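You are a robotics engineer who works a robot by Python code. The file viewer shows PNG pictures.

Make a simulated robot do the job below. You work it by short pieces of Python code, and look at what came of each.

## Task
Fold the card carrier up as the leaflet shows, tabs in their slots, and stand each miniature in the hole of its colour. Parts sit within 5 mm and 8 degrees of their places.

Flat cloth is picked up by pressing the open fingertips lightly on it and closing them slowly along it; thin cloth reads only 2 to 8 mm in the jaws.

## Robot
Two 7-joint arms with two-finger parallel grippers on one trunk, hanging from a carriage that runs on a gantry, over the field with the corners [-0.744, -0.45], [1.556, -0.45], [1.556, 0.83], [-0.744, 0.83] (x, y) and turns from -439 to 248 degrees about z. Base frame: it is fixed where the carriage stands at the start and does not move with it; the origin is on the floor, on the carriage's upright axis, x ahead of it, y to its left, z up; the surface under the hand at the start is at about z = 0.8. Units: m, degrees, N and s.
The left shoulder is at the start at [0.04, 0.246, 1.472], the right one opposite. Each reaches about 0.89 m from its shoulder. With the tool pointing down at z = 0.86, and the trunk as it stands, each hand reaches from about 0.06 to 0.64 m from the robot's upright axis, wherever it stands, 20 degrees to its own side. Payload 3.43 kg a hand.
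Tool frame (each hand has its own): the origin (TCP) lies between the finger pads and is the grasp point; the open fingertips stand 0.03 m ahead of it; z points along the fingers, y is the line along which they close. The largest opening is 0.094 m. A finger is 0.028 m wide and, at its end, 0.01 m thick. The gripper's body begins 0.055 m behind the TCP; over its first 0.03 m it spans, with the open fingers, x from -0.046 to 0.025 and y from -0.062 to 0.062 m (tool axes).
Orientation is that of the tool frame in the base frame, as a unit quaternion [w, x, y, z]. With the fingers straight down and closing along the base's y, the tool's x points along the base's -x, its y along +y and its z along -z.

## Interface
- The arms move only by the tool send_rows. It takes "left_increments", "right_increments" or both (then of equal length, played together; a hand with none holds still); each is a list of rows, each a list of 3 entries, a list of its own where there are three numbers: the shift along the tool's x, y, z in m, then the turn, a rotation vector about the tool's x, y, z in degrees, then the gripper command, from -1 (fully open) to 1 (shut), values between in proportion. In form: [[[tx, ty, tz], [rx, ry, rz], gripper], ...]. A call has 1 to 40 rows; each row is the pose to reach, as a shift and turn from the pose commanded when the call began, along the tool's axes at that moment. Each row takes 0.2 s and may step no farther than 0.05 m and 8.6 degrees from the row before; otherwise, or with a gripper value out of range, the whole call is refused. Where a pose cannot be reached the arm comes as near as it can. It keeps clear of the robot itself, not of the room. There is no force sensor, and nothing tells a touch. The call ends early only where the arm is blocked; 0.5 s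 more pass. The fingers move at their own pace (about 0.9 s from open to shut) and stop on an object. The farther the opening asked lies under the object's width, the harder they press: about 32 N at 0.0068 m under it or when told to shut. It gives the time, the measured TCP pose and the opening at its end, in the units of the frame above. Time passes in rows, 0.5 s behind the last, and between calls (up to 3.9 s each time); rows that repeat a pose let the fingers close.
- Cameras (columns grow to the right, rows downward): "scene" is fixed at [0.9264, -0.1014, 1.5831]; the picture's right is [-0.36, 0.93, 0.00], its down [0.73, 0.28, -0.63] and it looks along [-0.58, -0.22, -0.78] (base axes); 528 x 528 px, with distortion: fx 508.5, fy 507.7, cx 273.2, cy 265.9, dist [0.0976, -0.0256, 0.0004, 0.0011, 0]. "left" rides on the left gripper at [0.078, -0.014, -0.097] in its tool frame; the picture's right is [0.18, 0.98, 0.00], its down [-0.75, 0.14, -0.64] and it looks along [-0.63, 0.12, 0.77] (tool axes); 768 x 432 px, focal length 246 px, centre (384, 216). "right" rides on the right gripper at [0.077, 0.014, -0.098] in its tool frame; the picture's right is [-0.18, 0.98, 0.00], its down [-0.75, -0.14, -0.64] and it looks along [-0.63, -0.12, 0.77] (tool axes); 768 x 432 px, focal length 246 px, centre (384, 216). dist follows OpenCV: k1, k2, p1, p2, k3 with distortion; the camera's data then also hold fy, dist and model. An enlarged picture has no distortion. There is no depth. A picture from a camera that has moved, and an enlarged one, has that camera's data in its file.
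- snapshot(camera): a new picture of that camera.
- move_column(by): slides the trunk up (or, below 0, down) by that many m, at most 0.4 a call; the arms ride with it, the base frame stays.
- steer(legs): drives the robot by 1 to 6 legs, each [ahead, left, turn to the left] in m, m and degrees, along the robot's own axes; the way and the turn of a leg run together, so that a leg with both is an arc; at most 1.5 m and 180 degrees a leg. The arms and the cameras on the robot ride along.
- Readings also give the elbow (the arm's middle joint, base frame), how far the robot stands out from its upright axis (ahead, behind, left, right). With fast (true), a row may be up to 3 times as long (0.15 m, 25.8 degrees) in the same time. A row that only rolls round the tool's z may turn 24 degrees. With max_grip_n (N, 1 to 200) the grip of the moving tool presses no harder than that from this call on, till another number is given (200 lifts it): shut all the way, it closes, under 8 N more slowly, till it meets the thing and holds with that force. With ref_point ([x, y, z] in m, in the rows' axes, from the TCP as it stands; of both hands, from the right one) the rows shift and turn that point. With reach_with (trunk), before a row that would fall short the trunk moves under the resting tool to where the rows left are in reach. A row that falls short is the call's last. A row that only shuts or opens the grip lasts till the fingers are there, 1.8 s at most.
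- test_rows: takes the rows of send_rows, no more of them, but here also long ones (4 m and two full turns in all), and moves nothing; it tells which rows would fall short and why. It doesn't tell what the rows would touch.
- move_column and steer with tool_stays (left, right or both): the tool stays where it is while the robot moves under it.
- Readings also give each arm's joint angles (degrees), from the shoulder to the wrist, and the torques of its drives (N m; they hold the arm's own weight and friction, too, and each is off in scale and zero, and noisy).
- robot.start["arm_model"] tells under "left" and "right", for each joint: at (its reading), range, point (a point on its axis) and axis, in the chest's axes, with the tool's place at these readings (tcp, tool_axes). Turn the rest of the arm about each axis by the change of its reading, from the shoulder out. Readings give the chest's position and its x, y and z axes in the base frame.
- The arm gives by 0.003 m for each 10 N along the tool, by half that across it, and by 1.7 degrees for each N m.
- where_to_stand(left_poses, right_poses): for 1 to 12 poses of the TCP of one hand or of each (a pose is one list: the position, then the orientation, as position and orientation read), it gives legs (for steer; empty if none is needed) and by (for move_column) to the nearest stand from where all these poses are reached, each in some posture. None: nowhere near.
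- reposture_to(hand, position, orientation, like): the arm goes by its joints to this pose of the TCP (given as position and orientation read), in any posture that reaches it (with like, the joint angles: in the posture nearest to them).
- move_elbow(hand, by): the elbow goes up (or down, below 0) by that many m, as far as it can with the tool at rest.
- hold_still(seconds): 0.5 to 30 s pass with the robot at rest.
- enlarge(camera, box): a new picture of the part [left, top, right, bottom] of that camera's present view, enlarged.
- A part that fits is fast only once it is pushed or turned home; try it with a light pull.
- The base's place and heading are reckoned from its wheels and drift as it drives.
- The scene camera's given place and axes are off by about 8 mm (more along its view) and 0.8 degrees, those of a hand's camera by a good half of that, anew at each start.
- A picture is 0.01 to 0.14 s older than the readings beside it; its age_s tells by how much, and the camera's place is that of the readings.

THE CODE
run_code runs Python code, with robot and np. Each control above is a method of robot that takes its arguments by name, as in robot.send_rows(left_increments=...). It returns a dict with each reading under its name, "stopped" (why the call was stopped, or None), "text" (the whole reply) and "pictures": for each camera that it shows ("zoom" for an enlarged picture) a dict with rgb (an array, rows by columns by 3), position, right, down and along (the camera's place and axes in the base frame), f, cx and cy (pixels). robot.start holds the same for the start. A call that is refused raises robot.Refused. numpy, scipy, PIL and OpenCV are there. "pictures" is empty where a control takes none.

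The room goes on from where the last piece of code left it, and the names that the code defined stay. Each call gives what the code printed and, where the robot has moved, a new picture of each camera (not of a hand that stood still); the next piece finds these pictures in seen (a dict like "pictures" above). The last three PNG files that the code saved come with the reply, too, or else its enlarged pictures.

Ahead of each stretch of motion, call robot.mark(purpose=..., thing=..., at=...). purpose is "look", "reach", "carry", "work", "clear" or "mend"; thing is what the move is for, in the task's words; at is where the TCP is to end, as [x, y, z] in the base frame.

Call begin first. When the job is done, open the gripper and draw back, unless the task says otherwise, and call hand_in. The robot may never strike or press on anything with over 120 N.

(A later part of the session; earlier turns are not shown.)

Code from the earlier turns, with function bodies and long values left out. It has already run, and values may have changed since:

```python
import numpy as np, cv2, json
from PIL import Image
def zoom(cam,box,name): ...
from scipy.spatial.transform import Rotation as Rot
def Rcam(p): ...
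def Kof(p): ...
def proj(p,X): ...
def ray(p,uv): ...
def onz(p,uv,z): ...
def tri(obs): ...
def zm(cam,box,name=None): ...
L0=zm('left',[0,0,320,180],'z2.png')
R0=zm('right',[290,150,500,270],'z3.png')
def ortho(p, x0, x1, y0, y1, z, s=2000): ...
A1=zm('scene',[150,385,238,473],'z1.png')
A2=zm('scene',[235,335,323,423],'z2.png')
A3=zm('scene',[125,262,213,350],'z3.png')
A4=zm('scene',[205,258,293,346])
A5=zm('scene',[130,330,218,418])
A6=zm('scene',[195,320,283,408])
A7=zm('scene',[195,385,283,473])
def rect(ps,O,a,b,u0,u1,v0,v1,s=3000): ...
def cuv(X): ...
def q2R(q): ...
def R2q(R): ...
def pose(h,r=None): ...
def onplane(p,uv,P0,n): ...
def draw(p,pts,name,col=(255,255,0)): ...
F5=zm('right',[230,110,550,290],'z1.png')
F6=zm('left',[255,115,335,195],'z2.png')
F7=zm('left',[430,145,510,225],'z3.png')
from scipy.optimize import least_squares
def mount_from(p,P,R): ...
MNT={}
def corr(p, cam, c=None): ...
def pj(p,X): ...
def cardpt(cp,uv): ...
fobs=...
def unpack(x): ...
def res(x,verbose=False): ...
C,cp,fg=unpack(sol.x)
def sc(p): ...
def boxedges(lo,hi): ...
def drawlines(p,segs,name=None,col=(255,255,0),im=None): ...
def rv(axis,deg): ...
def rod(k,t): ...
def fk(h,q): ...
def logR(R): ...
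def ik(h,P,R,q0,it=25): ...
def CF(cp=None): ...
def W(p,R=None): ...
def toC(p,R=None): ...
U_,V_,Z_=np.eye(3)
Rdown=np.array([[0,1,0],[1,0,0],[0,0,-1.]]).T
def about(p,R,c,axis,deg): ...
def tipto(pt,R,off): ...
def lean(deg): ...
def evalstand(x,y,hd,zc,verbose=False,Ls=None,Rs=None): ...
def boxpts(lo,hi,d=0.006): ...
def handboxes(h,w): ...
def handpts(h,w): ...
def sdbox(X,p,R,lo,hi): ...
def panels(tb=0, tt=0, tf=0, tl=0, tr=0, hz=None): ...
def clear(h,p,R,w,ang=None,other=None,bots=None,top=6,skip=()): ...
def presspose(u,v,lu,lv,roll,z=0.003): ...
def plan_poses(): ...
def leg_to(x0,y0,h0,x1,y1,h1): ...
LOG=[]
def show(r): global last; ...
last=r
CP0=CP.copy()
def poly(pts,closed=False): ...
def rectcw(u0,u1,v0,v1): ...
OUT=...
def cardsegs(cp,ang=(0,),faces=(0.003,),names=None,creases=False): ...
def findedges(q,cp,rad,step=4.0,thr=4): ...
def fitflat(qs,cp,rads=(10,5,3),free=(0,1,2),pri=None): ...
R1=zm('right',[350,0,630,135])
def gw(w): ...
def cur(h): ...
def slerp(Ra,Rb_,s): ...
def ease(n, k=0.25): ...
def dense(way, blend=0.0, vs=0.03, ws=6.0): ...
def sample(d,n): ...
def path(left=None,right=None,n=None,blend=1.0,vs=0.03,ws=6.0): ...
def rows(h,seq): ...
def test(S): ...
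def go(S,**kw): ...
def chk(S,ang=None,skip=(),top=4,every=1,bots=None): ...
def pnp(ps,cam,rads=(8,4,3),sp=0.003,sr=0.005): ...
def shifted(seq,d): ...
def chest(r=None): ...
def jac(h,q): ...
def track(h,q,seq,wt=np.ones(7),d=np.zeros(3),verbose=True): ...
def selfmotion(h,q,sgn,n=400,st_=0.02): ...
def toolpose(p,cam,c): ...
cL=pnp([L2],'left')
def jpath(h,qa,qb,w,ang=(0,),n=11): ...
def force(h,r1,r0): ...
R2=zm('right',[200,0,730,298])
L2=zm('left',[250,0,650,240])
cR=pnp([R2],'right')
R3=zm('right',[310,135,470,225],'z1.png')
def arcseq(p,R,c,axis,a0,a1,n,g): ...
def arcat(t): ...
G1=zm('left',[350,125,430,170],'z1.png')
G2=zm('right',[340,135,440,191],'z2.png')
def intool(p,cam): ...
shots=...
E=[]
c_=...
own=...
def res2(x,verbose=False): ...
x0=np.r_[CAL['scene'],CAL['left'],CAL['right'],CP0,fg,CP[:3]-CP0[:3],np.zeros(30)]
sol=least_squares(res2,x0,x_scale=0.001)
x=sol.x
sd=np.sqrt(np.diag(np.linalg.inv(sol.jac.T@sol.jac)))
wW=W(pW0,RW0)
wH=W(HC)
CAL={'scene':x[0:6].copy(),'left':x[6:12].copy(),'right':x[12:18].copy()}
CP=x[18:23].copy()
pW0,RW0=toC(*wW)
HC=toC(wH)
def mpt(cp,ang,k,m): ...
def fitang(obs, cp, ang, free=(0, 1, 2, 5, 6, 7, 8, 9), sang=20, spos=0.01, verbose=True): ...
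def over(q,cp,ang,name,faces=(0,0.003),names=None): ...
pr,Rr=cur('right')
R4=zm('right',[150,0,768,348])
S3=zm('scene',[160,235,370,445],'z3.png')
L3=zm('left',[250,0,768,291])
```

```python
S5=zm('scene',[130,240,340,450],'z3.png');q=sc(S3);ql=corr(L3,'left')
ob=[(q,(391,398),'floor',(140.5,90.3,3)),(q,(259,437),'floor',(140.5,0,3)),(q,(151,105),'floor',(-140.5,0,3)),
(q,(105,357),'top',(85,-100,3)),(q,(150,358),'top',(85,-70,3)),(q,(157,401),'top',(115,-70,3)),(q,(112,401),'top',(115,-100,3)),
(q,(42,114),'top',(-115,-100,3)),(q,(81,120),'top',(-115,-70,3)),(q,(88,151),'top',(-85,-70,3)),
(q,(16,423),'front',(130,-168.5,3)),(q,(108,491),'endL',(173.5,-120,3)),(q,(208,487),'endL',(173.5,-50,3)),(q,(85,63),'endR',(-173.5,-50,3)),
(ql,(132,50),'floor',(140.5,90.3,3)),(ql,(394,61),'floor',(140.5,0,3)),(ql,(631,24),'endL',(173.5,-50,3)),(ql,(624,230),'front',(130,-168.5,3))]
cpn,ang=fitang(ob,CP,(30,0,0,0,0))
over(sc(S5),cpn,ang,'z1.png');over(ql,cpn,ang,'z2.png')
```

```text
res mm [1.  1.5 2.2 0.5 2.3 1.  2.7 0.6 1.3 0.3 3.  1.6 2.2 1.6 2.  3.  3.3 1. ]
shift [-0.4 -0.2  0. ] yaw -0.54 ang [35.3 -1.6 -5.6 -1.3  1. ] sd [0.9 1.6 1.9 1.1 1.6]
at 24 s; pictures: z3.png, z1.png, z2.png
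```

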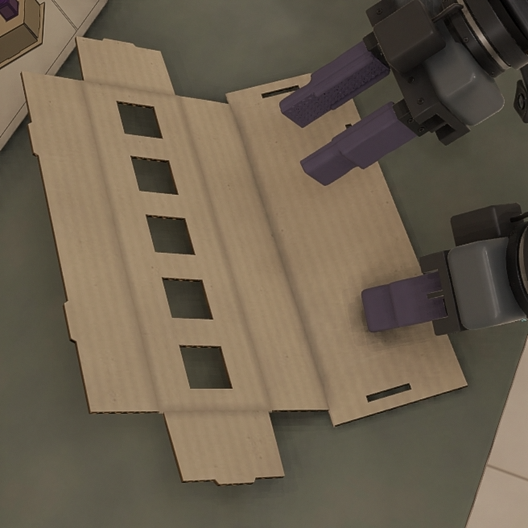

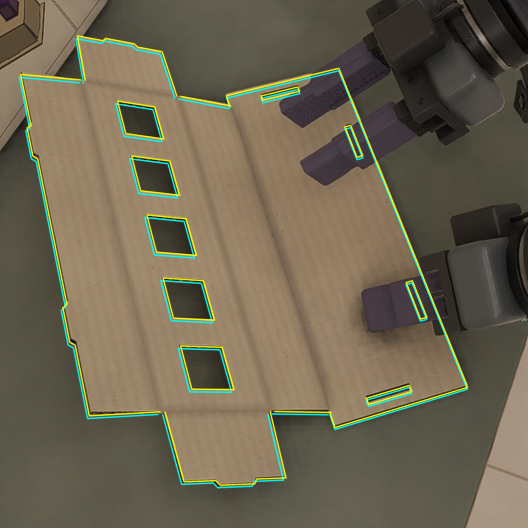

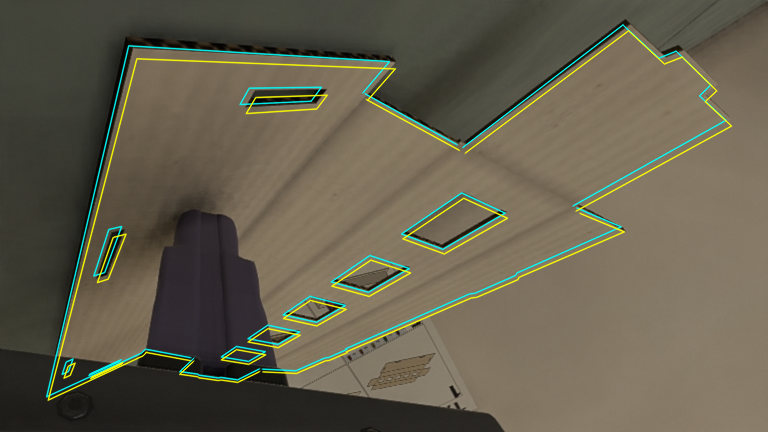

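```python
print(force('right',LOG[-2],LOG[-1]))
for l in LOG[-6:]: print(l['t'],l['right_joint torques'],l['right_joint angles'])
z=zm('scene',[0,270,130,370],'z1.png')
z=zm('scene',[0,130,110,240],'z2.png')
```

```text
[2.3303 1.1706 2.8597]
14.8 [12.81, -0.43, -0.07, -3.06, -0.63, -0.16, 0.05] [43.5, 0.3, -129.6, 20.0, -65.2, 44.7, 130.9]
16.5 [10.73, 2.55, 4.38, 3.99, -0.83, 0.62, 0.04] [41.0, 30.0, -95.9, 74.8, -62.1, -11.4, 144.6]
18.6 [5.37, 3.06, 2.38, 5.62, -0.34, 0.27, 0.03] [36.8, 39.5, -108.5, 107.3, -32.5, -61.2, 147.3]
20.7 [-1.35, 2.66, -0.81, 6.46, -0.46, -0.16, -0.01] [-18.2, 33.9, -50.4, 108.4, 10.7, -67.3, 62.3]
23.2 [-5.98, -2.77, -4.48, 5.34, 0.82, 1.28, -0.03] [-24.7, 14.4, -76.2, 71.5, 83.4, -8.4, 38.9]
24.2 [-5.55, -1.15, -3.56, 4.27, 1.03, 0.62, 0.04] [-24.8, 14.5, -76.3, 71.7, 83.6, -8.4, 38.8]
at 24 s; pictures: z1.png, z2.png
```

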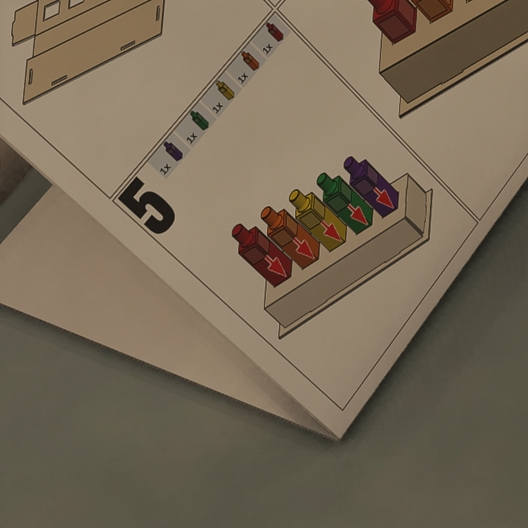

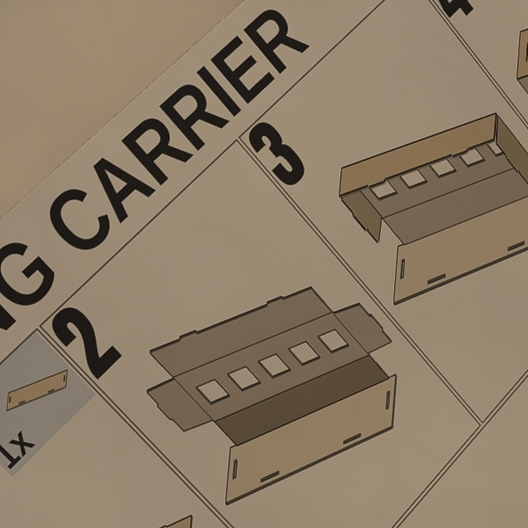

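```python
import os
print(sorted(os.listdir('.'))[-40:])
```

```text
['.link', '.mark', '.new', '.shown', 'now.json', 'o.png', 'pics', 'printed.txt', 'z1.png', 'z2.png', 'z3.png']
at 24 s; pictures: none, as the robot has not moved
```

```python
fs=sorted(os.listdir('pics'));print(fs[-30:])
```

```text
['091_zoom.json', '091_zoom.png', '092_left.json', '092_left.png', '092_right.json', '092_right.png', '092_scene.json', '092_scene.png', '093_zoom.json', '093_zoom.png', '094_zoom.json', '094_zoom.png', '096_zoom.json', '096_zoom.png', '097_zoom.json', '097_zoom.png', '098_zoom.json', '098_zoom.png', '099_left.json', '099_left.png', '099_right.json', '099_right.png', '099_scene.json', '099_scene.png', '100_zoom.json', '100_zoom.png', '101_zoom.json', '101_zoom.png', '102_zoom.json', '102_zoom.png']
at 24 s; pictures: none, as the robot has not moved
```

```python
for f in fs:
    if f.endswith('json') and int(f[:3])>=84:
        j=json.load(open('pics/'+f));print(f,{k:(np.round(v,4).tolist() if not isinstance(v,str) else v) for k,v in j.items() if k in('position','f','cx','along')})
```

```text
086_zoom.json {'position': [0.9264, -0.1014, 1.5831], 'along': [-0.584, -0.2246, -0.7801], 'f': 1286.5, 'cx': 384.6}
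087_left.json {'position': [0.5787, -0.0877, 0.8532], 'along': [-0.3141, -0.9355, -0.1616], 'f': 246.1, 'cx': 384.0}
087_right.json {'position': [0.4695, -0.2705, 0.9848], 'along': [0.388, -0.6598, -0.6435], 'f': 246.1, 'cx': 384.0}
087_scene.json {'position': [0.9264, -0.1014, 1.5831], 'along': [-0.584, -0.2246, -0.7801], 'f': 508.5, 'cx': 273.2}
089_zoom.json {'position': [0.3947, -0.1807, 0.8809], 'along': [0.53, -0.8361, 0.1411], 'f': 305.6, 'cx': 291.3}
090_zoom.json {'position': [0.9264, -0.1014, 1.5831], 'along': [-0.584, -0.2246, -0.7801], 'f': 1284.0, 'cx': 284.4}
091_zoom.json {'position': [0.5799, -0.0875, 0.8543], 'along': [-0.3156, -0.9351, -0.1612], 'f': 364.9, 'cx': 198.7}
092_left.json {'position': [0.5799, -0.0875, 0.8543], 'along': [-0.3156, -0.9351, -0.1612], 'f': 246.1, 'cx': 384.0}
092_right.json {'position': [0.3947, -0.1807, 0.8809], 'along': [0.53, -0.8361, 0.1411], 'f': 246.1, 'cx': 384.0}
092_scene.json {'position': [0.9264, -0.1014, 1.5831], 'along': [-0.584, -0.2246, -0.7801], 'f': 508.5, 'cx': 273.2}
093_zoom.json {'position': [0.5799, -0.0875, 0.8543], 'along': [-0.3156, -0.9351, -0.1612], 'f': 2363.0, 'cx': 326.4}
094_zoom.json {'position': [0.3947, -0.1807, 0.8809], 'along': [0.53, -0.8361, 0.1411], 'f': 1890.4, 'cx': 337.9}
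096_zoom.json {'position': [0.3939, -0.1803, 0.8813], 'along': [0.5284, -0.8372, 0.1412], 'f': 305.6, 'cx': 291.3}
097_zoom.json {'position': [0.9264, -0.1014, 1.5831], 'along': [-0.584, -0.2246, -0.7801], 'f': 1284.0, 'cx': 284.4}
098_zoom.json {'position': [0.5797, -0.0874, 0.8542], 'along': [-0.3148, -0.9354, -0.1612], 'f': 364.9, 'cx': 198.7}
099_left.json {'position': [0.5797, -0.0874, 0.8542], 'along': [-0.3148, -0.9354, -0.1612], 'f': 246.1, 'cx': 384.0}
099_right.json {'position': [0.3939, -0.1803, 0.8813], 'along': [0.5284, -0.8372, 0.1412], 'f': 246.1, 'cx': 384.0}
099_scene.json {'position': [0.9264, -0.1014, 1.5831], 'along': [-0.584, -0.2246, -0.7801], 'f': 508.5, 'cx': 273.2}
100_zoom.json {'position': [0.9264, -0.1014, 1.5831], 'along': [-0.584, -0.2246, -0.7801], 'f': 1285.5, 'cx': 359.5}
101_zoom.json {'position': [0.9264, -0.1014, 1.5831], 'along': [-0.584, -0.2246, -0.7801], 'f': 2143.9, 'cx': 1125.6}
102_zoom.json {'position': [0.9264, -0.1014, 1.5831], 'along': [-0.584, -0.2246, -0.7801], 'f': 2469.8, 'cx': 1297.1}
at 24 s; pictures: none, as the robot has not moved
```

```python
def ld(n): return np.array(Image.open('pics/'+n+'.png').convert('RGB'))
def shift(a_,b_,box):
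    x0,y0,x1,y1=box;g=lambda im:cv2.GaussianBlur(cv2.cvtColor(im,cv2.COLOR_RGB2GRAY).astype(np.float32),(0,0),0.8)[y0:y1,x0:x1]
    w=np.eye(2,3,dtype=np.float32);cc,w=cv2.findTransformECC(g(a_),g(b_),w,cv2.MOTION_TRANSLATION,(3,200,1e-6));return w[:,2],round(cc,3)
a_,b_=ld('090_zoom'),ld('097_zoom')
for bx in((320,20,430,140),(430,85,485,140),(380,220,500,340),(430,0,520,60)): print(bx,shift(a_,b_,bx))
a_,b_=ld('092_right'),ld('099_right')
for bx in((140,50,220,90),(20,0,100,40),(20,170,170,230),(40,230,170,320),(690,130,760,230)): print(bx,shift(a_,b_,bx))
T1=zm('scene',[150,360,238,448],'z1.png');T2=zm('left',[520,0,720,170],'z2.png');T3=zm('right',[210,80,410,192],'z3.png')
```

```text
(320, 20, 430, 140) (array([ 2.0555, -0.8367], dtype=float32), 0.974)
(430, 85, 485, 140) (array([ 1.8765, -0.883 ], dtype=float32), 0.997)
(380, 220, 500, 340) (array([0.0142, 0.0078], dtype=float32), 0.992)
(430, 0, 520, 60) (array([ 1.9065, -0.9428], dtype=float32), 0.998)
(140, 50, 220, 90) (array([-1.8411, -3.5129], dtype=float32), 0.928)
(20, 0, 100, 40) (array([-1.7019, -4.7737], dtype=float32), 0.996)
(20, 170, 170, 230) (array([ 0.7053, -0.9271], dtype=float32), 0.999)
(40, 230, 170, 320) (array([ 0.4343, -0.947 ], dtype=float32), 0.943)
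(690, 130, 760, 230) (array([-5.1028, -2.6198], dtype=float32), 0.914)
at 24 s; pictures: z1.png, z2.png, z3.png
```

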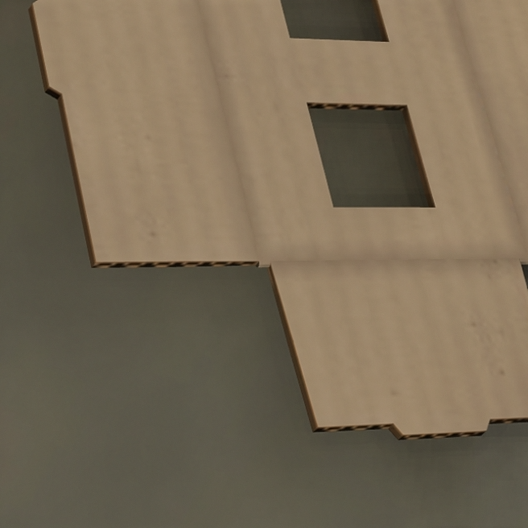

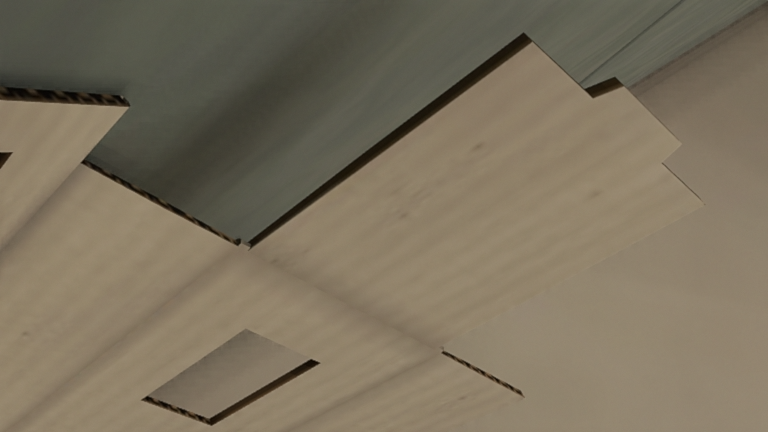

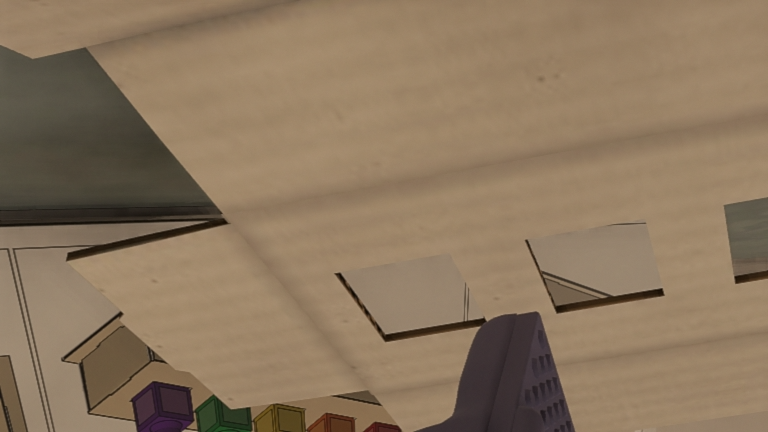

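```python
ANG=(34.5,-1.5,-1,0,0)
def cornerpose(u,v,z,lam):
    R=lean(lam);return tipto([u,v,z],R,[.014,0,.03]),R
g80=gw(0.080);uR=-0.049
way=[(*cornerpose(-.035,-.03,.125,25),gw(0.05)),(*cornerpose(uR,-.125,.135,-10),g80),(*cornerpose(uR,-.163,.115,-30),g80),(*cornerpose(uR,-.150,.088,-42),g80),(*cornerpose(uR,-.092,.040,-47),g80)]
S=path(right=way,blend=0.6,vs=0.03,ws=6)
chk(S,ANG,top=8,skip=[('tip','table')]);test(S)
o=track('right',np.radians(last['right_joint angles']),S['right'])
for q,e in o[::2]+o[-1:]: print(np.degrees(q).round(),round(e,4))
push=[(*cornerpose(uR,-r_*np.cos(np.radians(a_)),r_*np.sin(np.radians(a_)),l_),g80) for r_,a_,l_ in[(.099,30,-47),(.098,40,-47),(.095,52,-45),(.091,65,-42),(.087,80,-37),(.083,100,-30)]]
o=track('right',o[-1][0],push)
for q,e in o: print(np.degrees(q).round(),round(e,4))
```

```text
right 22 [((4.0, 19), ('fin+', 'front')), ((4.0, 19), ('fin-', 'front')), ((6.3, 17), ('tip+', 'front')), ((6.3, 17), ('tip-', 'front')), ((11.1, 21), ('body', 'front')), ((12.6, 21), ('fin+', 'top')), ((12.6, 21), ('fin-', 'top')), ((12.8, 20), ('tip+', 'top'))]
every row is in reach
[-25.  16. -76.  74.  83. -10.  38.] 0.0
[-24.  21. -76.  85.  80. -17.  32.] 0.0
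[-23.  27. -73. 100.  75. -31.  25.] 0.0
[-20.  33. -67. 113.  68. -52.  22.] 0.0
[-25.  31. -43. 118.  31. -70.  36.] 0.0
[-27.   7. -13. 114.   6. -85.  23.] 0.0
[ -14.   -2.   -3.  103.    3. -101.   13.] 0.0
[  -1.   -4.    3.   85.    3. -109.    9.] 0.0
[   8.   -5.    7.   65.    3. -112.    7.] 0.0
[   9.   -5.    8.   57.    3. -109.    7.] 0.0
[   9.   -5.    8.   52.    3. -106.    7.] 0.0
[   9.   -5.    8.   51.    3. -106.    7.] 0.0
[   6.   -6.    8.   56.    3. -108.    7.] 0.0
[   2.   -6.    7.   63.    3. -111.    7.] 0.0
[  -3.   -7.    6.   72.    3. -113.    8.] 0.0
[  -9.   -7.    4.   80.    3. -112.    8.] 0.0
[ -16.   -7.    2.   89.    3. -109.   10.] 0.0
[ -25.   -7.   -2.   97.    3. -102.   12.] 0.0
at 24 s; pictures: scene
```

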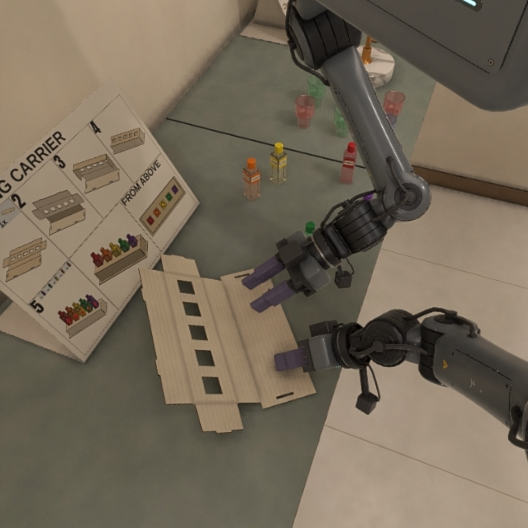

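```python
robot.mark(purpose='mend',thing='card carrier, back wall',at=[float(x) for x in W(way[-1][0])])
r=go(S)
T4=zm('scene',[150,360,238,448],'z1.png')
print(shift(T1['rgb'],T4['rgb'],(250,330,520,470)))
Rr_=zm('right',[150,0,768,348]);over(corr(Rr_,'right'),cpn,ANG,'z2.png')
```

```text
t 29.9 stopped None
left card [86.6 64.5 30.7] dev mm [ 1.1 -0.5  3. ] deg [-0.2  0.3  0. ] w 0.0 q [11.8, 16.2, -120.8, 70.6, 48.8, -23.7, -11.0] tq [0.29, 1.5, 1.12, 1.98, -0.42, -0.65, 0.13]
right card [ -47.5 -124.4   50.3] dev mm [ 1.5 -0.9  0.1] deg [ 0.1 -0.1 -0. ] w 0.08 q [9.8, -5.4, 15.4, 49.1, -20.2, -105.5, 25.0] tq [10.11, -0.07, -2.18, 5.37, -0.4, -0.85, 0.04]
chest [0.4514, -0.1058, 1.5218] [0.4522, -0.1071, -36.4]
(array([-0.2247,  0.0236], dtype=float32), 0.999)
at 30 s; pictures: scene, right, z1.png, z2.png
```

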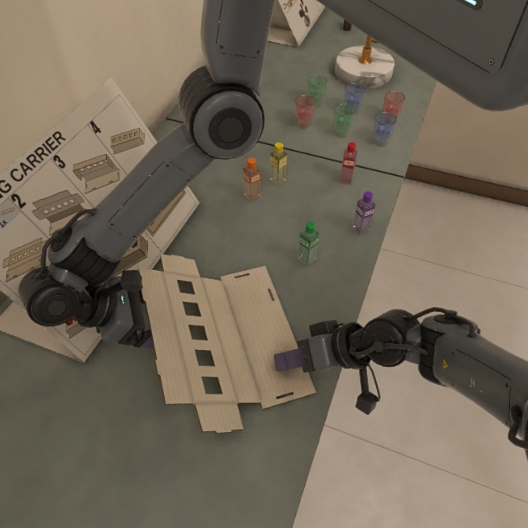

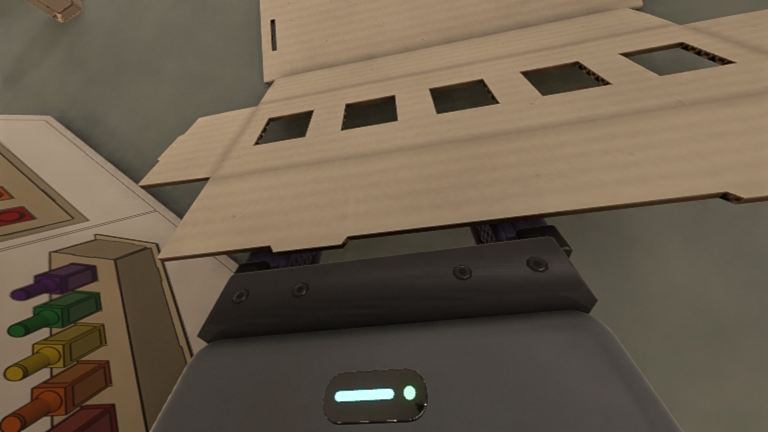

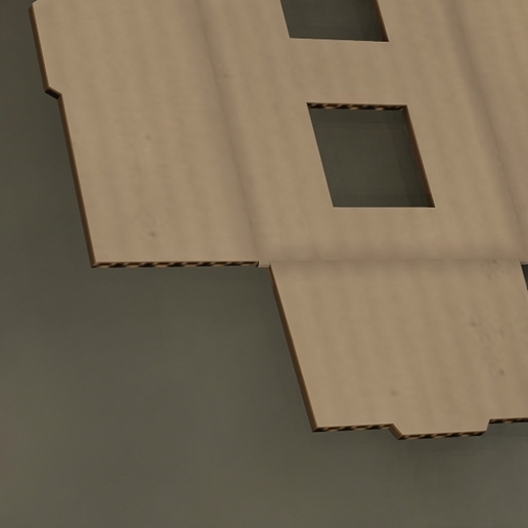

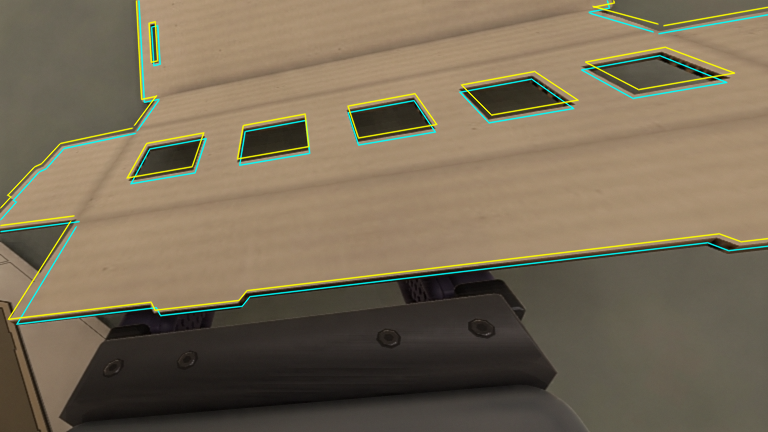

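```python
uR=-0.052
push=[(*cornerpose(uR,-r_*np.cos(np.radians(a_)),r_*np.sin(np.radians(a_)),l_),g80) for r_,a_,l_ in[(.099,30,-47),(.098,40,-47),(.095,52,-45),(.091,65,-42),(.087,80,-37),(.083,100,-30)]]
S=path(right=push,blend=0.5,vs=0.012,ws=4)
chk(S,None,top=4,skip=[('tip','table')]);t_=test(S)
robot.mark(purpose='work',thing='card carrier, back wall',at=[float(x) for x in W(push[-1][0])])
if 'every row' in t_['text']:
    r=go(S)
S5=zm('scene',[160,250,330,420],'z1.png');L5=zm('left',[250,0,768,432],'z2.png')
```

```text
right 12 [((17.6, 0), ('wrist', 'leaflet')), ((40.4, 0), ('fin+', 'table')), ((40.4, 0), ('fin-', 'table')), ((41.6, 0), ('neck', 'leaflet'))]
right hand would fall short: row 6, 7, 8, 9, 10, 11, 12 (row 6: the arm would meet the robot's body; short by 0.006 m and 1.0 degrees; another posture of the arm reaches the last pose; with reach_with the robot looks for a place from which the rows are in reach)
at 30 s; pictures: scene, z1.png, z2.png
```

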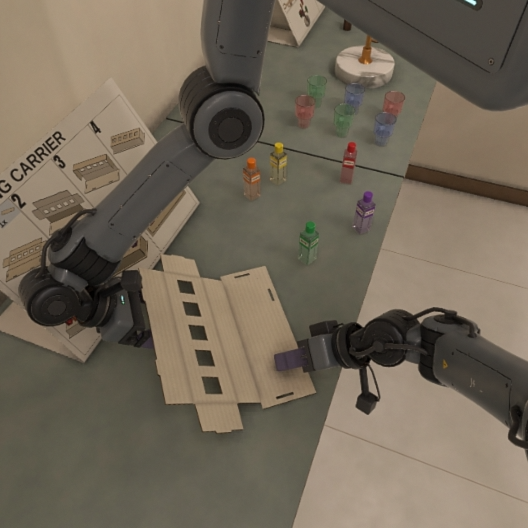

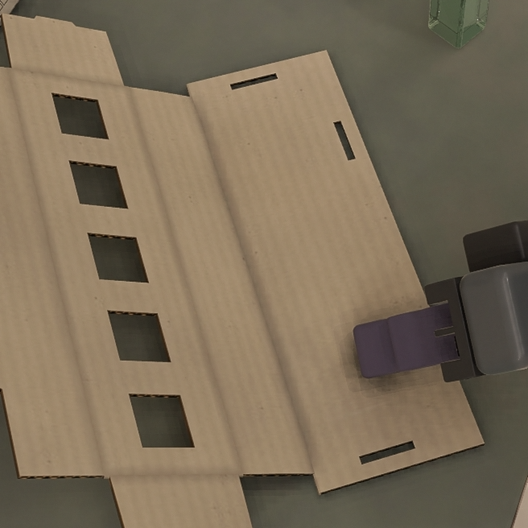

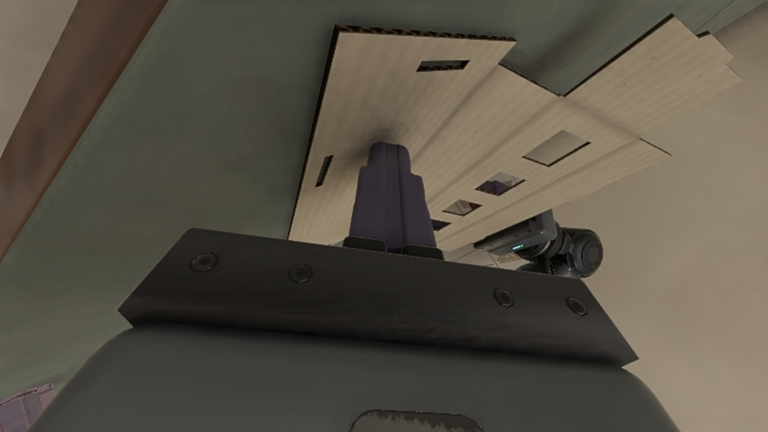

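```python
def pushway(lams,uR=-0.052):
    return [(*cornerpose(uR,-r_*np.cos(np.radians(a_)),r_*np.sin(np.radians(a_)),l_),g80) for (r_,a_),l_ in zip([(.099,30),(.098,40),(.096,52),(.093,65),(.088,80),(.083,100)],lams)]
for lams in([-47,-45,-41,-37,-33,-28],[-46,-43,-38,-33,-28,-22],[-46,-42,-36,-29,-22,-15]):
    S=path(right=pushway(lams),blend=0.5,vs=0.012,ws=4);print(lams);test(S)
    o=track('right',np.radians(last['right_joint angles']),S['right']);print([np.degrees(q).round().tolist() for q,e in o[3::4]])
S=path(right=push,blend=0.5,vs=0.012,ws=4);o=track('right',np.radians(last['right_joint angles']),S['right']);print([np.degrees(q).round().tolist() for q,e in o[3:8]])
```

```text
[-47, -45, -41, -37, -33, -28]
right hand would fall short: row 7, 8, 9, 10, 11, 12, 13 (row 7: the arm would meet the robot's body; short by 0.005 m and 1.0 degrees; another posture of the arm reaches the last pose; with reach_with the robot looks for a place from which the rows are in reach)
[[1.0, -9.0, 16.0, 66.0, -23.0, -111.0, 26.0], [-13.0, -13.0, 14.0, 87.0, -26.0, -109.0, 28.0], [-24.0, -12.0, 9.0, 97.0, -28.0, -102.0, 32.0]]
[-46, -43, -38, -33, -28, -22]
every row is in reach
[[-0.0, -9.0, 16.0, 69.0, -23.0, -110.0, 26.0], [-16.0, -12.0, 12.0, 91.0, -27.0, -106.0, 29.0], [-28.0, -9.0, 5.0, 101.0, -28.0, -96.0, 35.0]]
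[-46, -42, -36, -29, -22, -15]
every row is in reach
[[-1.0, -9.0, 16.0, 70.0, -23.0, -109.0, 26.0], [-19.0, -11.0, 10.0, 95.0, -27.0, -102.0, 31.0], [-32.0, -3.0, -0.0, 105.0, -27.0, -89.0, 40.0]]
[[2.0, -9.0, 17.0, 65.0, -22.0, -112.0, 26.0], [-2.0, -10.0, 17.0, 71.0, -23.0, -113.0, 26.0], [-5.0, -12.0, 16.0, 76.0, -24.0, -113.0, 26.0], [-9.0, -12.0, 16.0, 81.0, -25.0, -112.0, 27.0], [-13.0, -13.0, 14.0, 86.0, -26.0, -111.0, 28.0]]
at 30 s; pictures: scene
```

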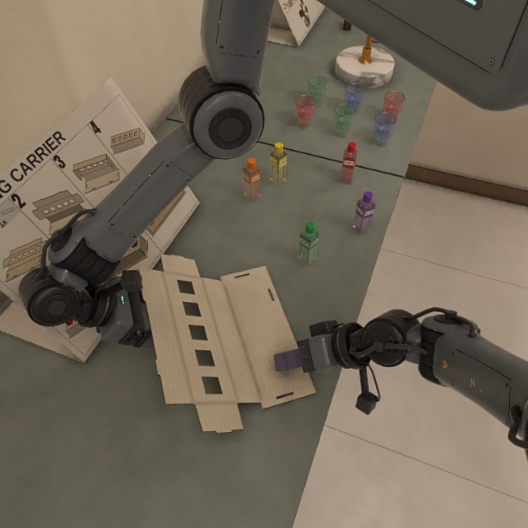

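```python
push=pushway([-46,-43,-38,-33,-28,-23])+[(*cornerpose(uR,.022,.078,-21),g80)]
S=path(right=push,blend=0.5,vs=0.012,ws=4);t_=test(S)
robot.mark(purpose='work',thing='card carrier, back wall',at=[float(x) for x in W(push[-1][0])])
if 'every row' in t_['text']:
    r=go(S)
S5=zm('scene',[160,250,330,420],'z1.png');L5=zm('left',[250,0,768,432],'z2.png')
```

```text
every row is in reach
t 33.0 stopped None
left card [86.6 64.5 30.7] dev mm [ 1.1 -0.5  3. ] deg [-0.2  0.3  0. ] w 0.0 q [11.8, 16.2, -120.8, 70.6, 48.8, -23.7, -11.0] tq [0.23, 2.43, 1.09, 2.33, -0.39, -0.64, 0.09]
right card [-51.7  -3.5 102.6] dev mm [ 0.3 -1.7  1.6] deg [-0.   0.1  0. ] w 0.08 q [-30.1, -7.1, 2.7, 102.7, -26.8, -93.2, 36.4] tq [-1.25, -1.47, -1.7, 6.55, -0.57, -0.55, -0.05]
chest [0.4514, -0.1058, 1.5218] [0.4522, -0.1071, -36.4]
at 33 s; pictures: scene, right, z1.png, z2.png
```

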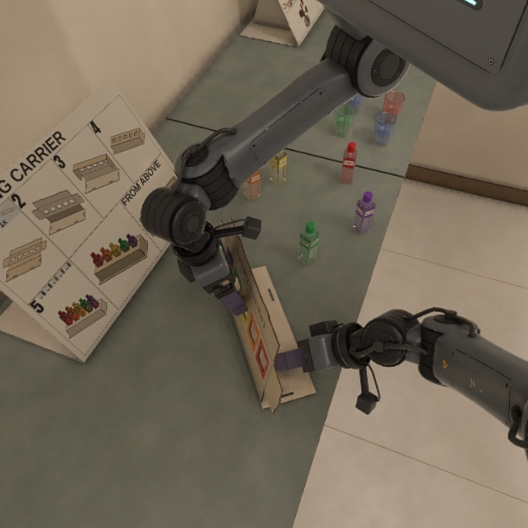

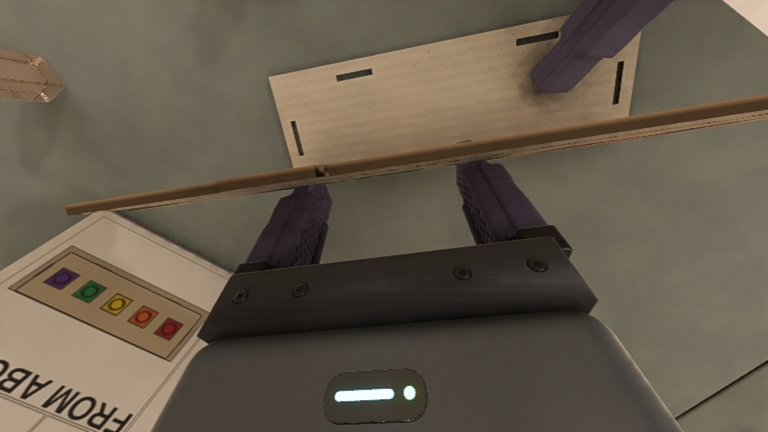

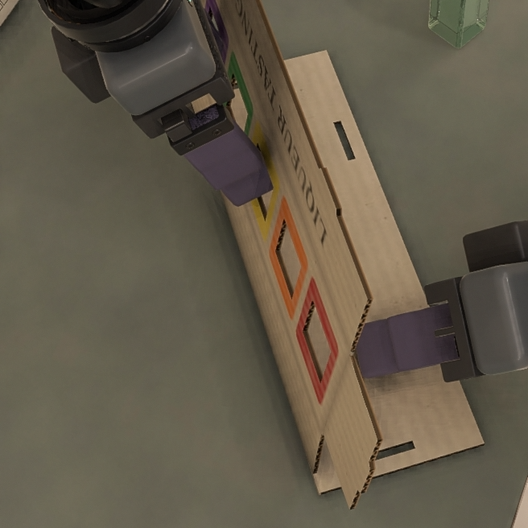

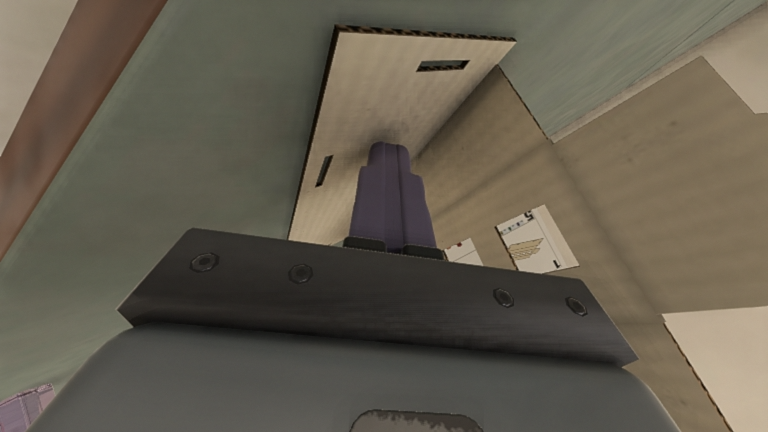

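```python
q=sc(S5);ql=corr(L5,'left')
ob=[(q,(484,443),'floor',(140.5,90.3,3)),(q,(321,492),'floor',(140.5,0,3)),(q,(327,50),'floor',(-140.5,90.3,3)),
(q,(367,299),'front',(130,-168.5,0)),(q,(353,352),'front',(130,-125,0)),(q,(377,440),'endL',(173.5,-120,0)),(q,(350,508),'endL',(173.5,-50,0)),(q,(321,436),'back',(130,-45,0)),
(q,(314,293),'top',(85,-100,0)),(q,(331,351),'top',(115,-100,0)),(q,(319,386),'top',(115,-70,0)),(q,(302,327),'top',(85,-70,0)),
(ql,(545,205),'top',(115,-70,3)),(ql,(495,228),'top',(85,-70,3)),(ql,(702,57),'endL',(173.5,-50,3)),(ql,(661,316),'front',(130,-125,3))]
cpn,ang=fitang(ob,cpn,(85,20,0,0,0))
over(q,cpn,ang,'z1.png')
def inpanel(h,k,cp,ang,pts):
    P,R=pose(h,last);X=P+np.array(pts)@R.T;o,Rc=CF(cp);T=panels(*ang)[k];return (((X-o)@Rc-T[0])@T[1])*1000
print(inpanel('right','top',cpn,ang,[[.0135,-.04,.03],[.0135,.04,.03],[-.0135,.04,.03],[.0135,.04,0]]))
S6=zm('scene',[205,265,265,325],'z2.png');R6=zm('right',[250,120,550,289],'z3.png')
```

```text
res mm [1.3 1.3 1.1 0.6 1.5 0.5 2.1 0.7 4.1 1.1 0.6 3.6 1.5 1.2 2.8 5.7]
shift [-0.4  0.7  0. ] yaw -0.55 ang [95.4  5.3 -0.4  0.1  0. ] sd [ 0.7  1.   1.2  0.7 20. ]
[[ -91.5638  -80.2529    9.1569]
 [ -11.5678  -80.2382    9.9551]
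 [ -11.341   -66.0837  -13.0362]
 [ -11.4062 -105.7853   -5.7714]]
at 33 s; pictures: z1.png, z2.png, z3.png
```

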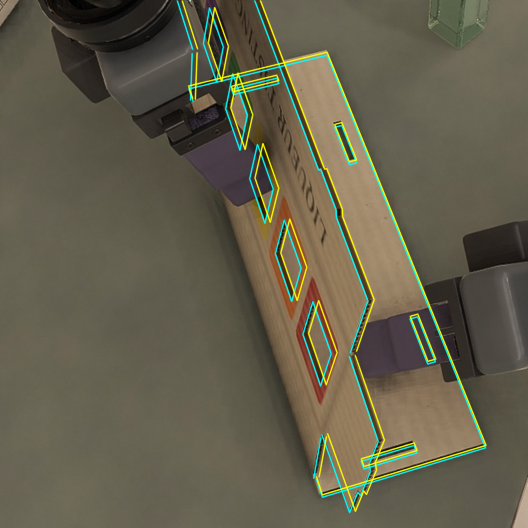

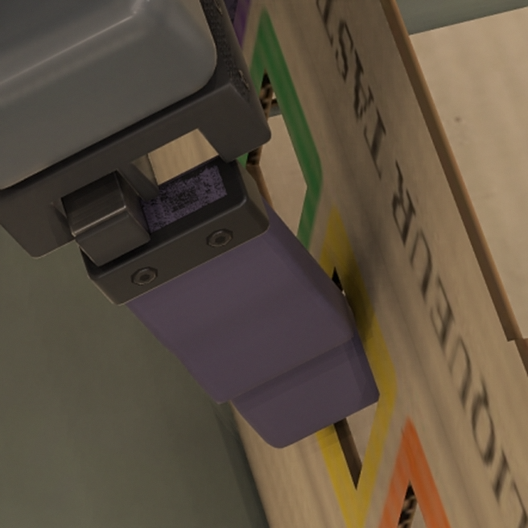

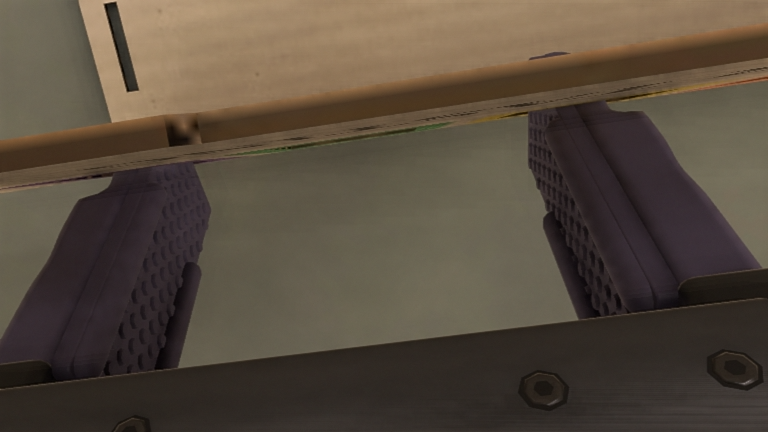

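```python
pr,Rr=cur('right');pr=pr+[0.001,0,0]
robot.mark(purpose='reach',thing='card carrier, top',at=[float(x) for x in W(pr)])
r=go({'right':[(pr,Rr,1.),(pr,Rr,1.)]},max_grip_n=200)
def tiltL(beta,lv=0): return rv(U_,-lv)@rv(V_,beta)@rv(Z_,-90)@Rdown
RF=tiltL(28)
def tipL(u,v,z,R=RF): return tipto([u,v,z],R,[.012,0,.03]),R
way=[(tipL(.08,.062,.06,cur('left')[1])[0],cur('left')[1],1.),(*tipL(.07,.06,.16,slerp(cur('left')[1],RF,0.6)),1.),(*tipL(.065,.04,.19),1.),(*tipL(.062,.008,.185),1.),(*tipL(.062,.005,.162),1.)]
S=path(left=way,blend=0.6,vs=0.025,ws=6)
chk(S,tuple(ang),top=6,skip=[('tip','floor'),('tip','table')]);t_=test(S)
if 0.06<r['right_width']<0.074 and 'every row' in t_['text']:
    robot.mark(purpose='reach',thing='card carrier, front flap',at=[float(x) for x in W(way[-1][0])])
    r=go(S)
S5=zm('scene',[180,265,340,425],'z1.png')
```

```text
t 34.2 stopped None
left card [85.6 63.8 31. ] dev mm [ 0.1 -1.2  3.3] deg [-0.3  0.3  0.1] w 0.0 q [11.8, 16.3, -120.8, 70.6, 48.9, -23.8, -11.1] tq [-0.17, 1.01, 0.39, 2.54, -0.61, -0.4, 0.11]
right card [-49.3  -2.4 101.7] dev mm [ 1.7 -0.6  0.7] deg [-0.3  0.1  0. ] w 0.0679 q [-30.0, -6.7, 2.2, 102.6, -26.6, -93.0, 36.8] tq [-0.47, -3.11, -3.38, 6.87, -0.65, -0.37, 0.0]
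chest [0.4514, -0.1061, 1.5219] [0.4522, -0.1071, -36.4]
left 13 [((8.9, 12), ('tip-', 'front')), ((13.8, 8), ('tip+', 'front')), ((14.2, 0), ('fin-', 'floor')), ((15.1, 12), ('fin-', 'front')), ((17.2, 0), ('fin-', 'table')), ((23.1, 0), ('fin+', 'floor'))]
every row is in reach
t 37.4 stopped None
left card [ 65.5   5.2 193.5] dev mm [ 0.   0.2 -0.6] deg [-0.1 -0.3  0. ] w 0.0 q [31.0, 23.7, -87.8, 107.3, -48.9, -39.7, 38.3] tq [8.16, -0.81, 5.15, 6.92, 0.44, 0.31, 0.06]
right card [-49.7  -1.6 102.4] dev mm [1.3 0.2 1.4] deg [-0.1  0.1 -0.2] w 0.0679 q [-30.1, -6.9, 2.2, 102.8, -26.7, -93.3, 36.7] tq [-0.73, -0.61, -2.77, 7.06, -0.36, -0.53, 0.04]
chest [0.4514, -0.1059, 1.5214] [0.4522, -0.1071, -36.4]
at 38 s; pictures: scene, right, left, z1.png
```

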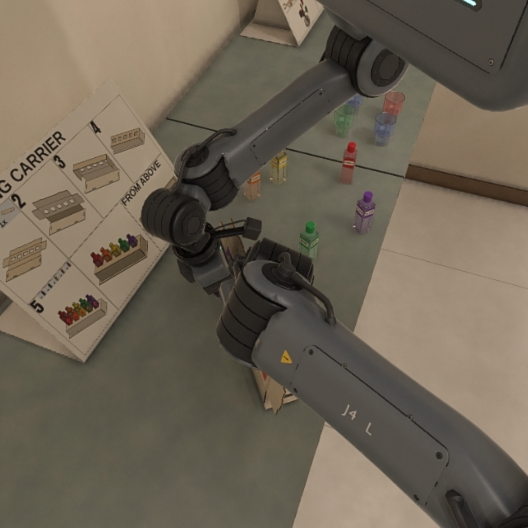

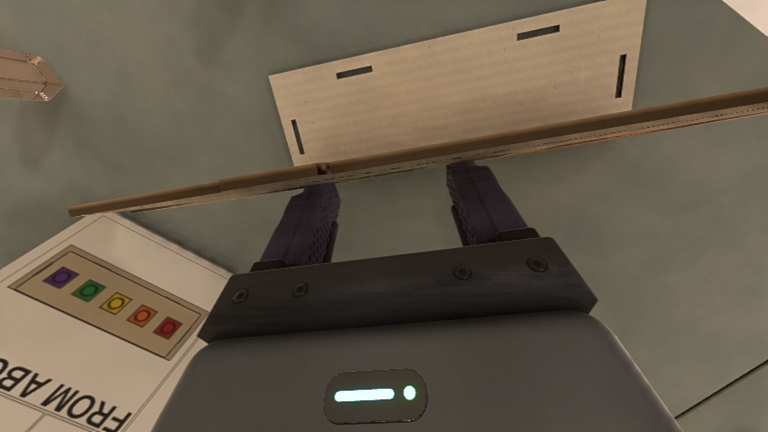

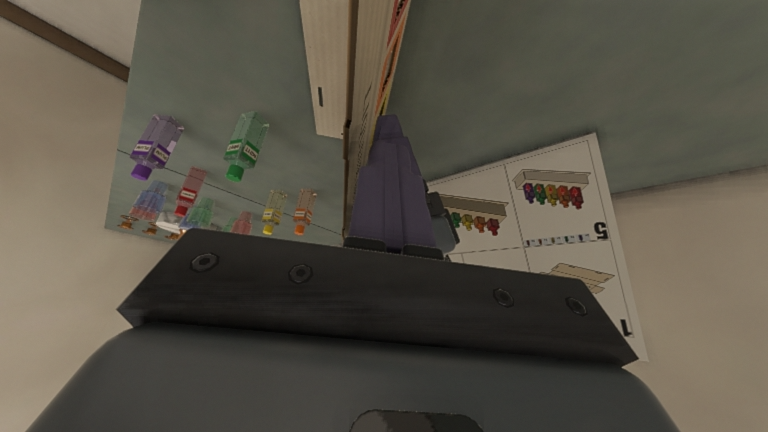

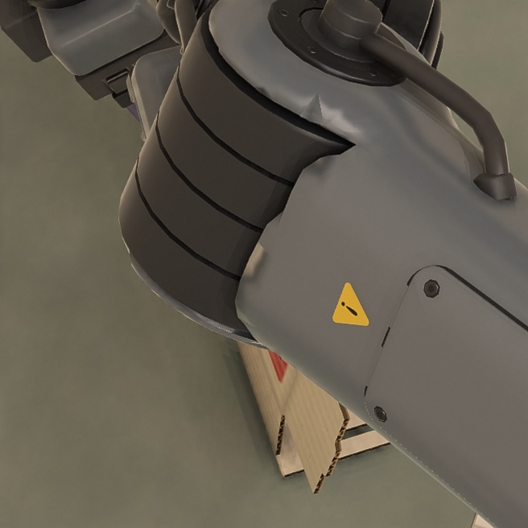

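```python
Ra=zm('right',[50,0,410,230],'z1.png');Rb_=zm('right',[400,0,768,207],'z2.png');La=zm('left',[270,0,470,160],'z3.png')
```

```text
at 38 s; pictures: z1.png, z2.png, z3.png
```

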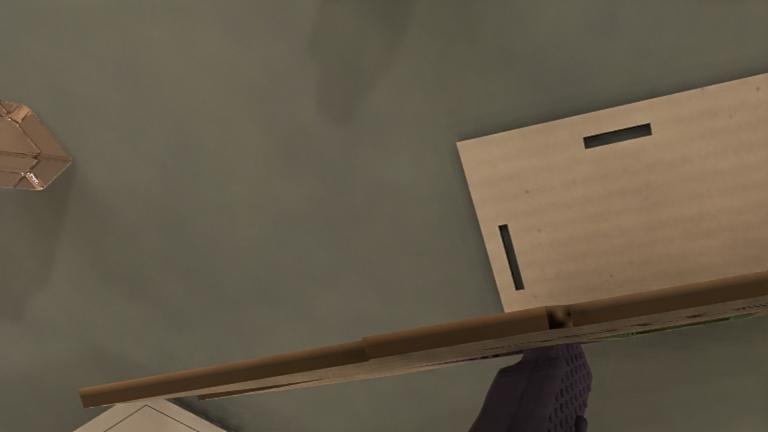

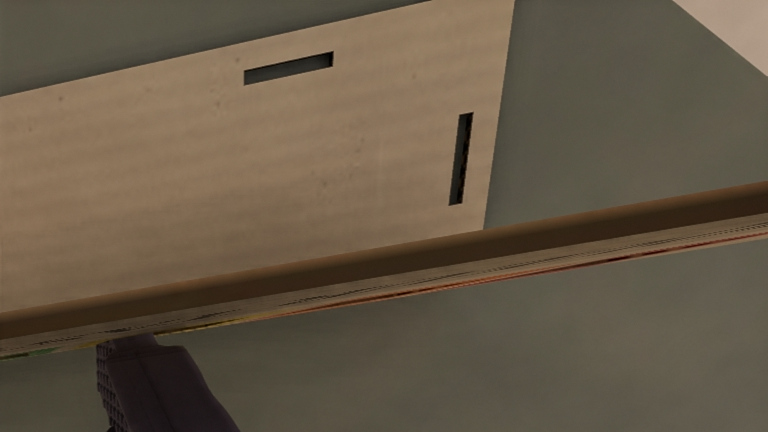

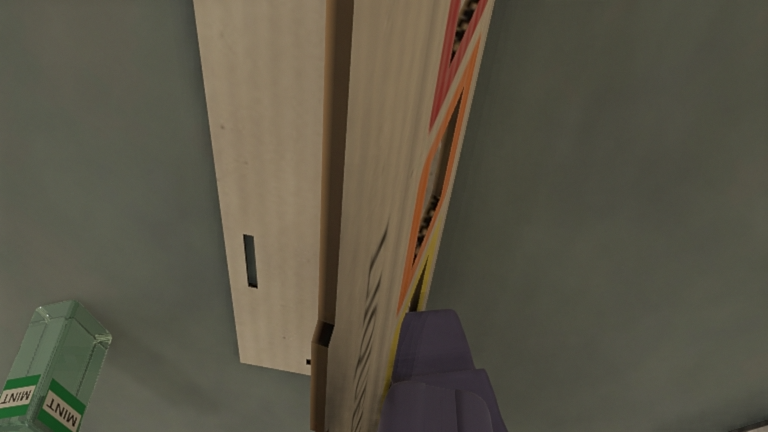

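```python
# state: floor pose in the fixed card frame (u,v,z mm; turns about u,v,z in degrees) + five crease angles
def PT(sv):
    Rf=Rot.from_euler('xyz',sv[3:6],degrees=True).as_matrix();pf=np.array(sv[:3])/1000
    return {k:(pf+Rf@p,Rf@R) for k,(p,R) in panels(*sv[6:]).items()}
def cpt(sv,k,m):
    T=PT(sv)[k];return T[0]+T[1]@(np.array(m,float)/1000)
def fitst(obs,sv,sg=None,verbose=True,lines=()):
    sv=np.array(sv,float);sg=np.array([20,20,1.5,3,0.7,8,15,15,15,15,15.] if sg is None else sg,float);o,Rc=CF()
    def f(x):
        T=PT(x);r=[]
        for q,px,k,m in obs:
            X=o+Rc@(T[k][0]+T[k][1]@(np.array(m,float)/1000));r+=list((pj(q,X)[0]-px)*((X-q['position'])@q['along'])/q['f']/0.0005)
        for q,px,k,m0,m1 in lines:
            X=np.array([o+Rc@(T[k][0]+T[k][1]@(np.array(m,float)/1000)) for m in(m0,m1)])-q['position'];n=np.cross(X[0],X[1]);n/=np.linalg.norm(n)
            d=np.array([(px[0]-q['cx'])/q['f'],(px[1]-q['cy'])/q['f'],1])@np.array([q['right'],q['down'],q['along']]);d/=np.linalg.norm(d)
            e=X[1]-X[0];e/=np.linalg.norm(e);dist=np.linalg.norm(np.cross(X[0],e))/max(np.linalg.norm(np.cross(d,e)),0.2)
            r.append(n@d*dist/0.0005)
        return np.r_[r,(x-sv)/sg]
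    s=least_squares(f,sv,loss='soft_l1',f_scale=2);sd=np.sqrt(np.diag(np.linalg.inv(s.jac.T@s.jac)))
    if verbose:
        print('res mm',(np.linalg.norm(s.fun[:2*len(obs)].reshape(-1,2),axis=1)*0.5).round(1),(s.fun[2*len(obs):2*len(obs)+len(lines)]*0.5).round(1));print('state',s.x.round(1),'\nsd   ',sd.round(1))
    return s.x
def ov(q,sv,name,faces=(0,0.003),names=None):
    im=q['rgb'].copy();T=PT(sv);o,Rc=CF()
    for z,col in zip(faces,((0,255,255),(255,255,0))):
        sg=[]
        for k,s_ in OUT.items():
            if names and k not in names: continue
            for a_,b_ in s_:
                A_,B_=[o+Rc@(T[k][0]+T[k][1]@np.array([m[0]/1000,m[1]/1000,z])) for m in(a_,b_)]
                if min((A_-q['position'])@q['along'],(B_-q['position'])@q['along'])>0.01: sg.append((A_,B_))
        im=drawlines(q,sg,None,col,im)
    Image.fromarray(im).save(name)
qa,qb,ql,qs=corr(Ra,'right'),corr(Rb_,'right'),corr(La,'left'),sc(S5)
ob=[(qa,(457,142),'floor',(-140.5,90.3,3)),(qa,(617.5,136),'floor',(-70,80,3)),(qa,(511,257),'floor',(-130,40,3)),(qb,(288.5,68),'floor',(70,80,3)),(qb,(461,159),'floor',(130,40,3)),
(qa,(79,390),'front',(-130,-168.5,3)),(qa,(84,407),'front',(-130,-168.5,0)),(qa,(362,338),'front',(-82,-171.4,3)),(qa,(547,307),'front',(-58,-171.4,3)),
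(ql,(240,362),'floor',(-140.5,90.3,3)),(ql,(250.5,261),'floor',(-70,80,3)),(ql,(329,347),'front',(82,-171.4,0)),
(qs,(315,493),'endL',(173.5,-50,0)),(qs,(344,404),'endL',(173.5,-120,0)),(qs,(282,415),'back',(130,-45,0)),(qs,(284,474),'floor',(140.5,0,3))]
SV=fitst(ob,[0,3,0,0,0,1,92,8,0,0,0])
print('front crease',cpt(SV,'top',(62,-125,1.5))*1000,'edge',cpt(SV,'front',(62,-168.5,1.5))*1000)
ov(qb,SV,'z1.png');ov(ql,SV,'z2.png');ov(qs,SV,'z3.png')
```

```text
res mm [0.3 0.5 0.2 0.1 0.2 0.4 0.2 0.3 0.9 0.5 0.5 0.5 0.  5.3 0.3 0.6] []
state [ 1.3  3.   0.6 -0.7 -0.3  0.1 93.9  5.5  0.1  1.1  0. ] 
sd    [ 0.2  0.2  0.3  0.3  0.1  0.1  0.9  1.   1.9  1.  15. ]
front crease [ 62.7337  20.7375 126.0071] edge [ 62.5303  28.4744 168.8131]
at 38 s; pictures: z1.png, z2.png, z3.png
```

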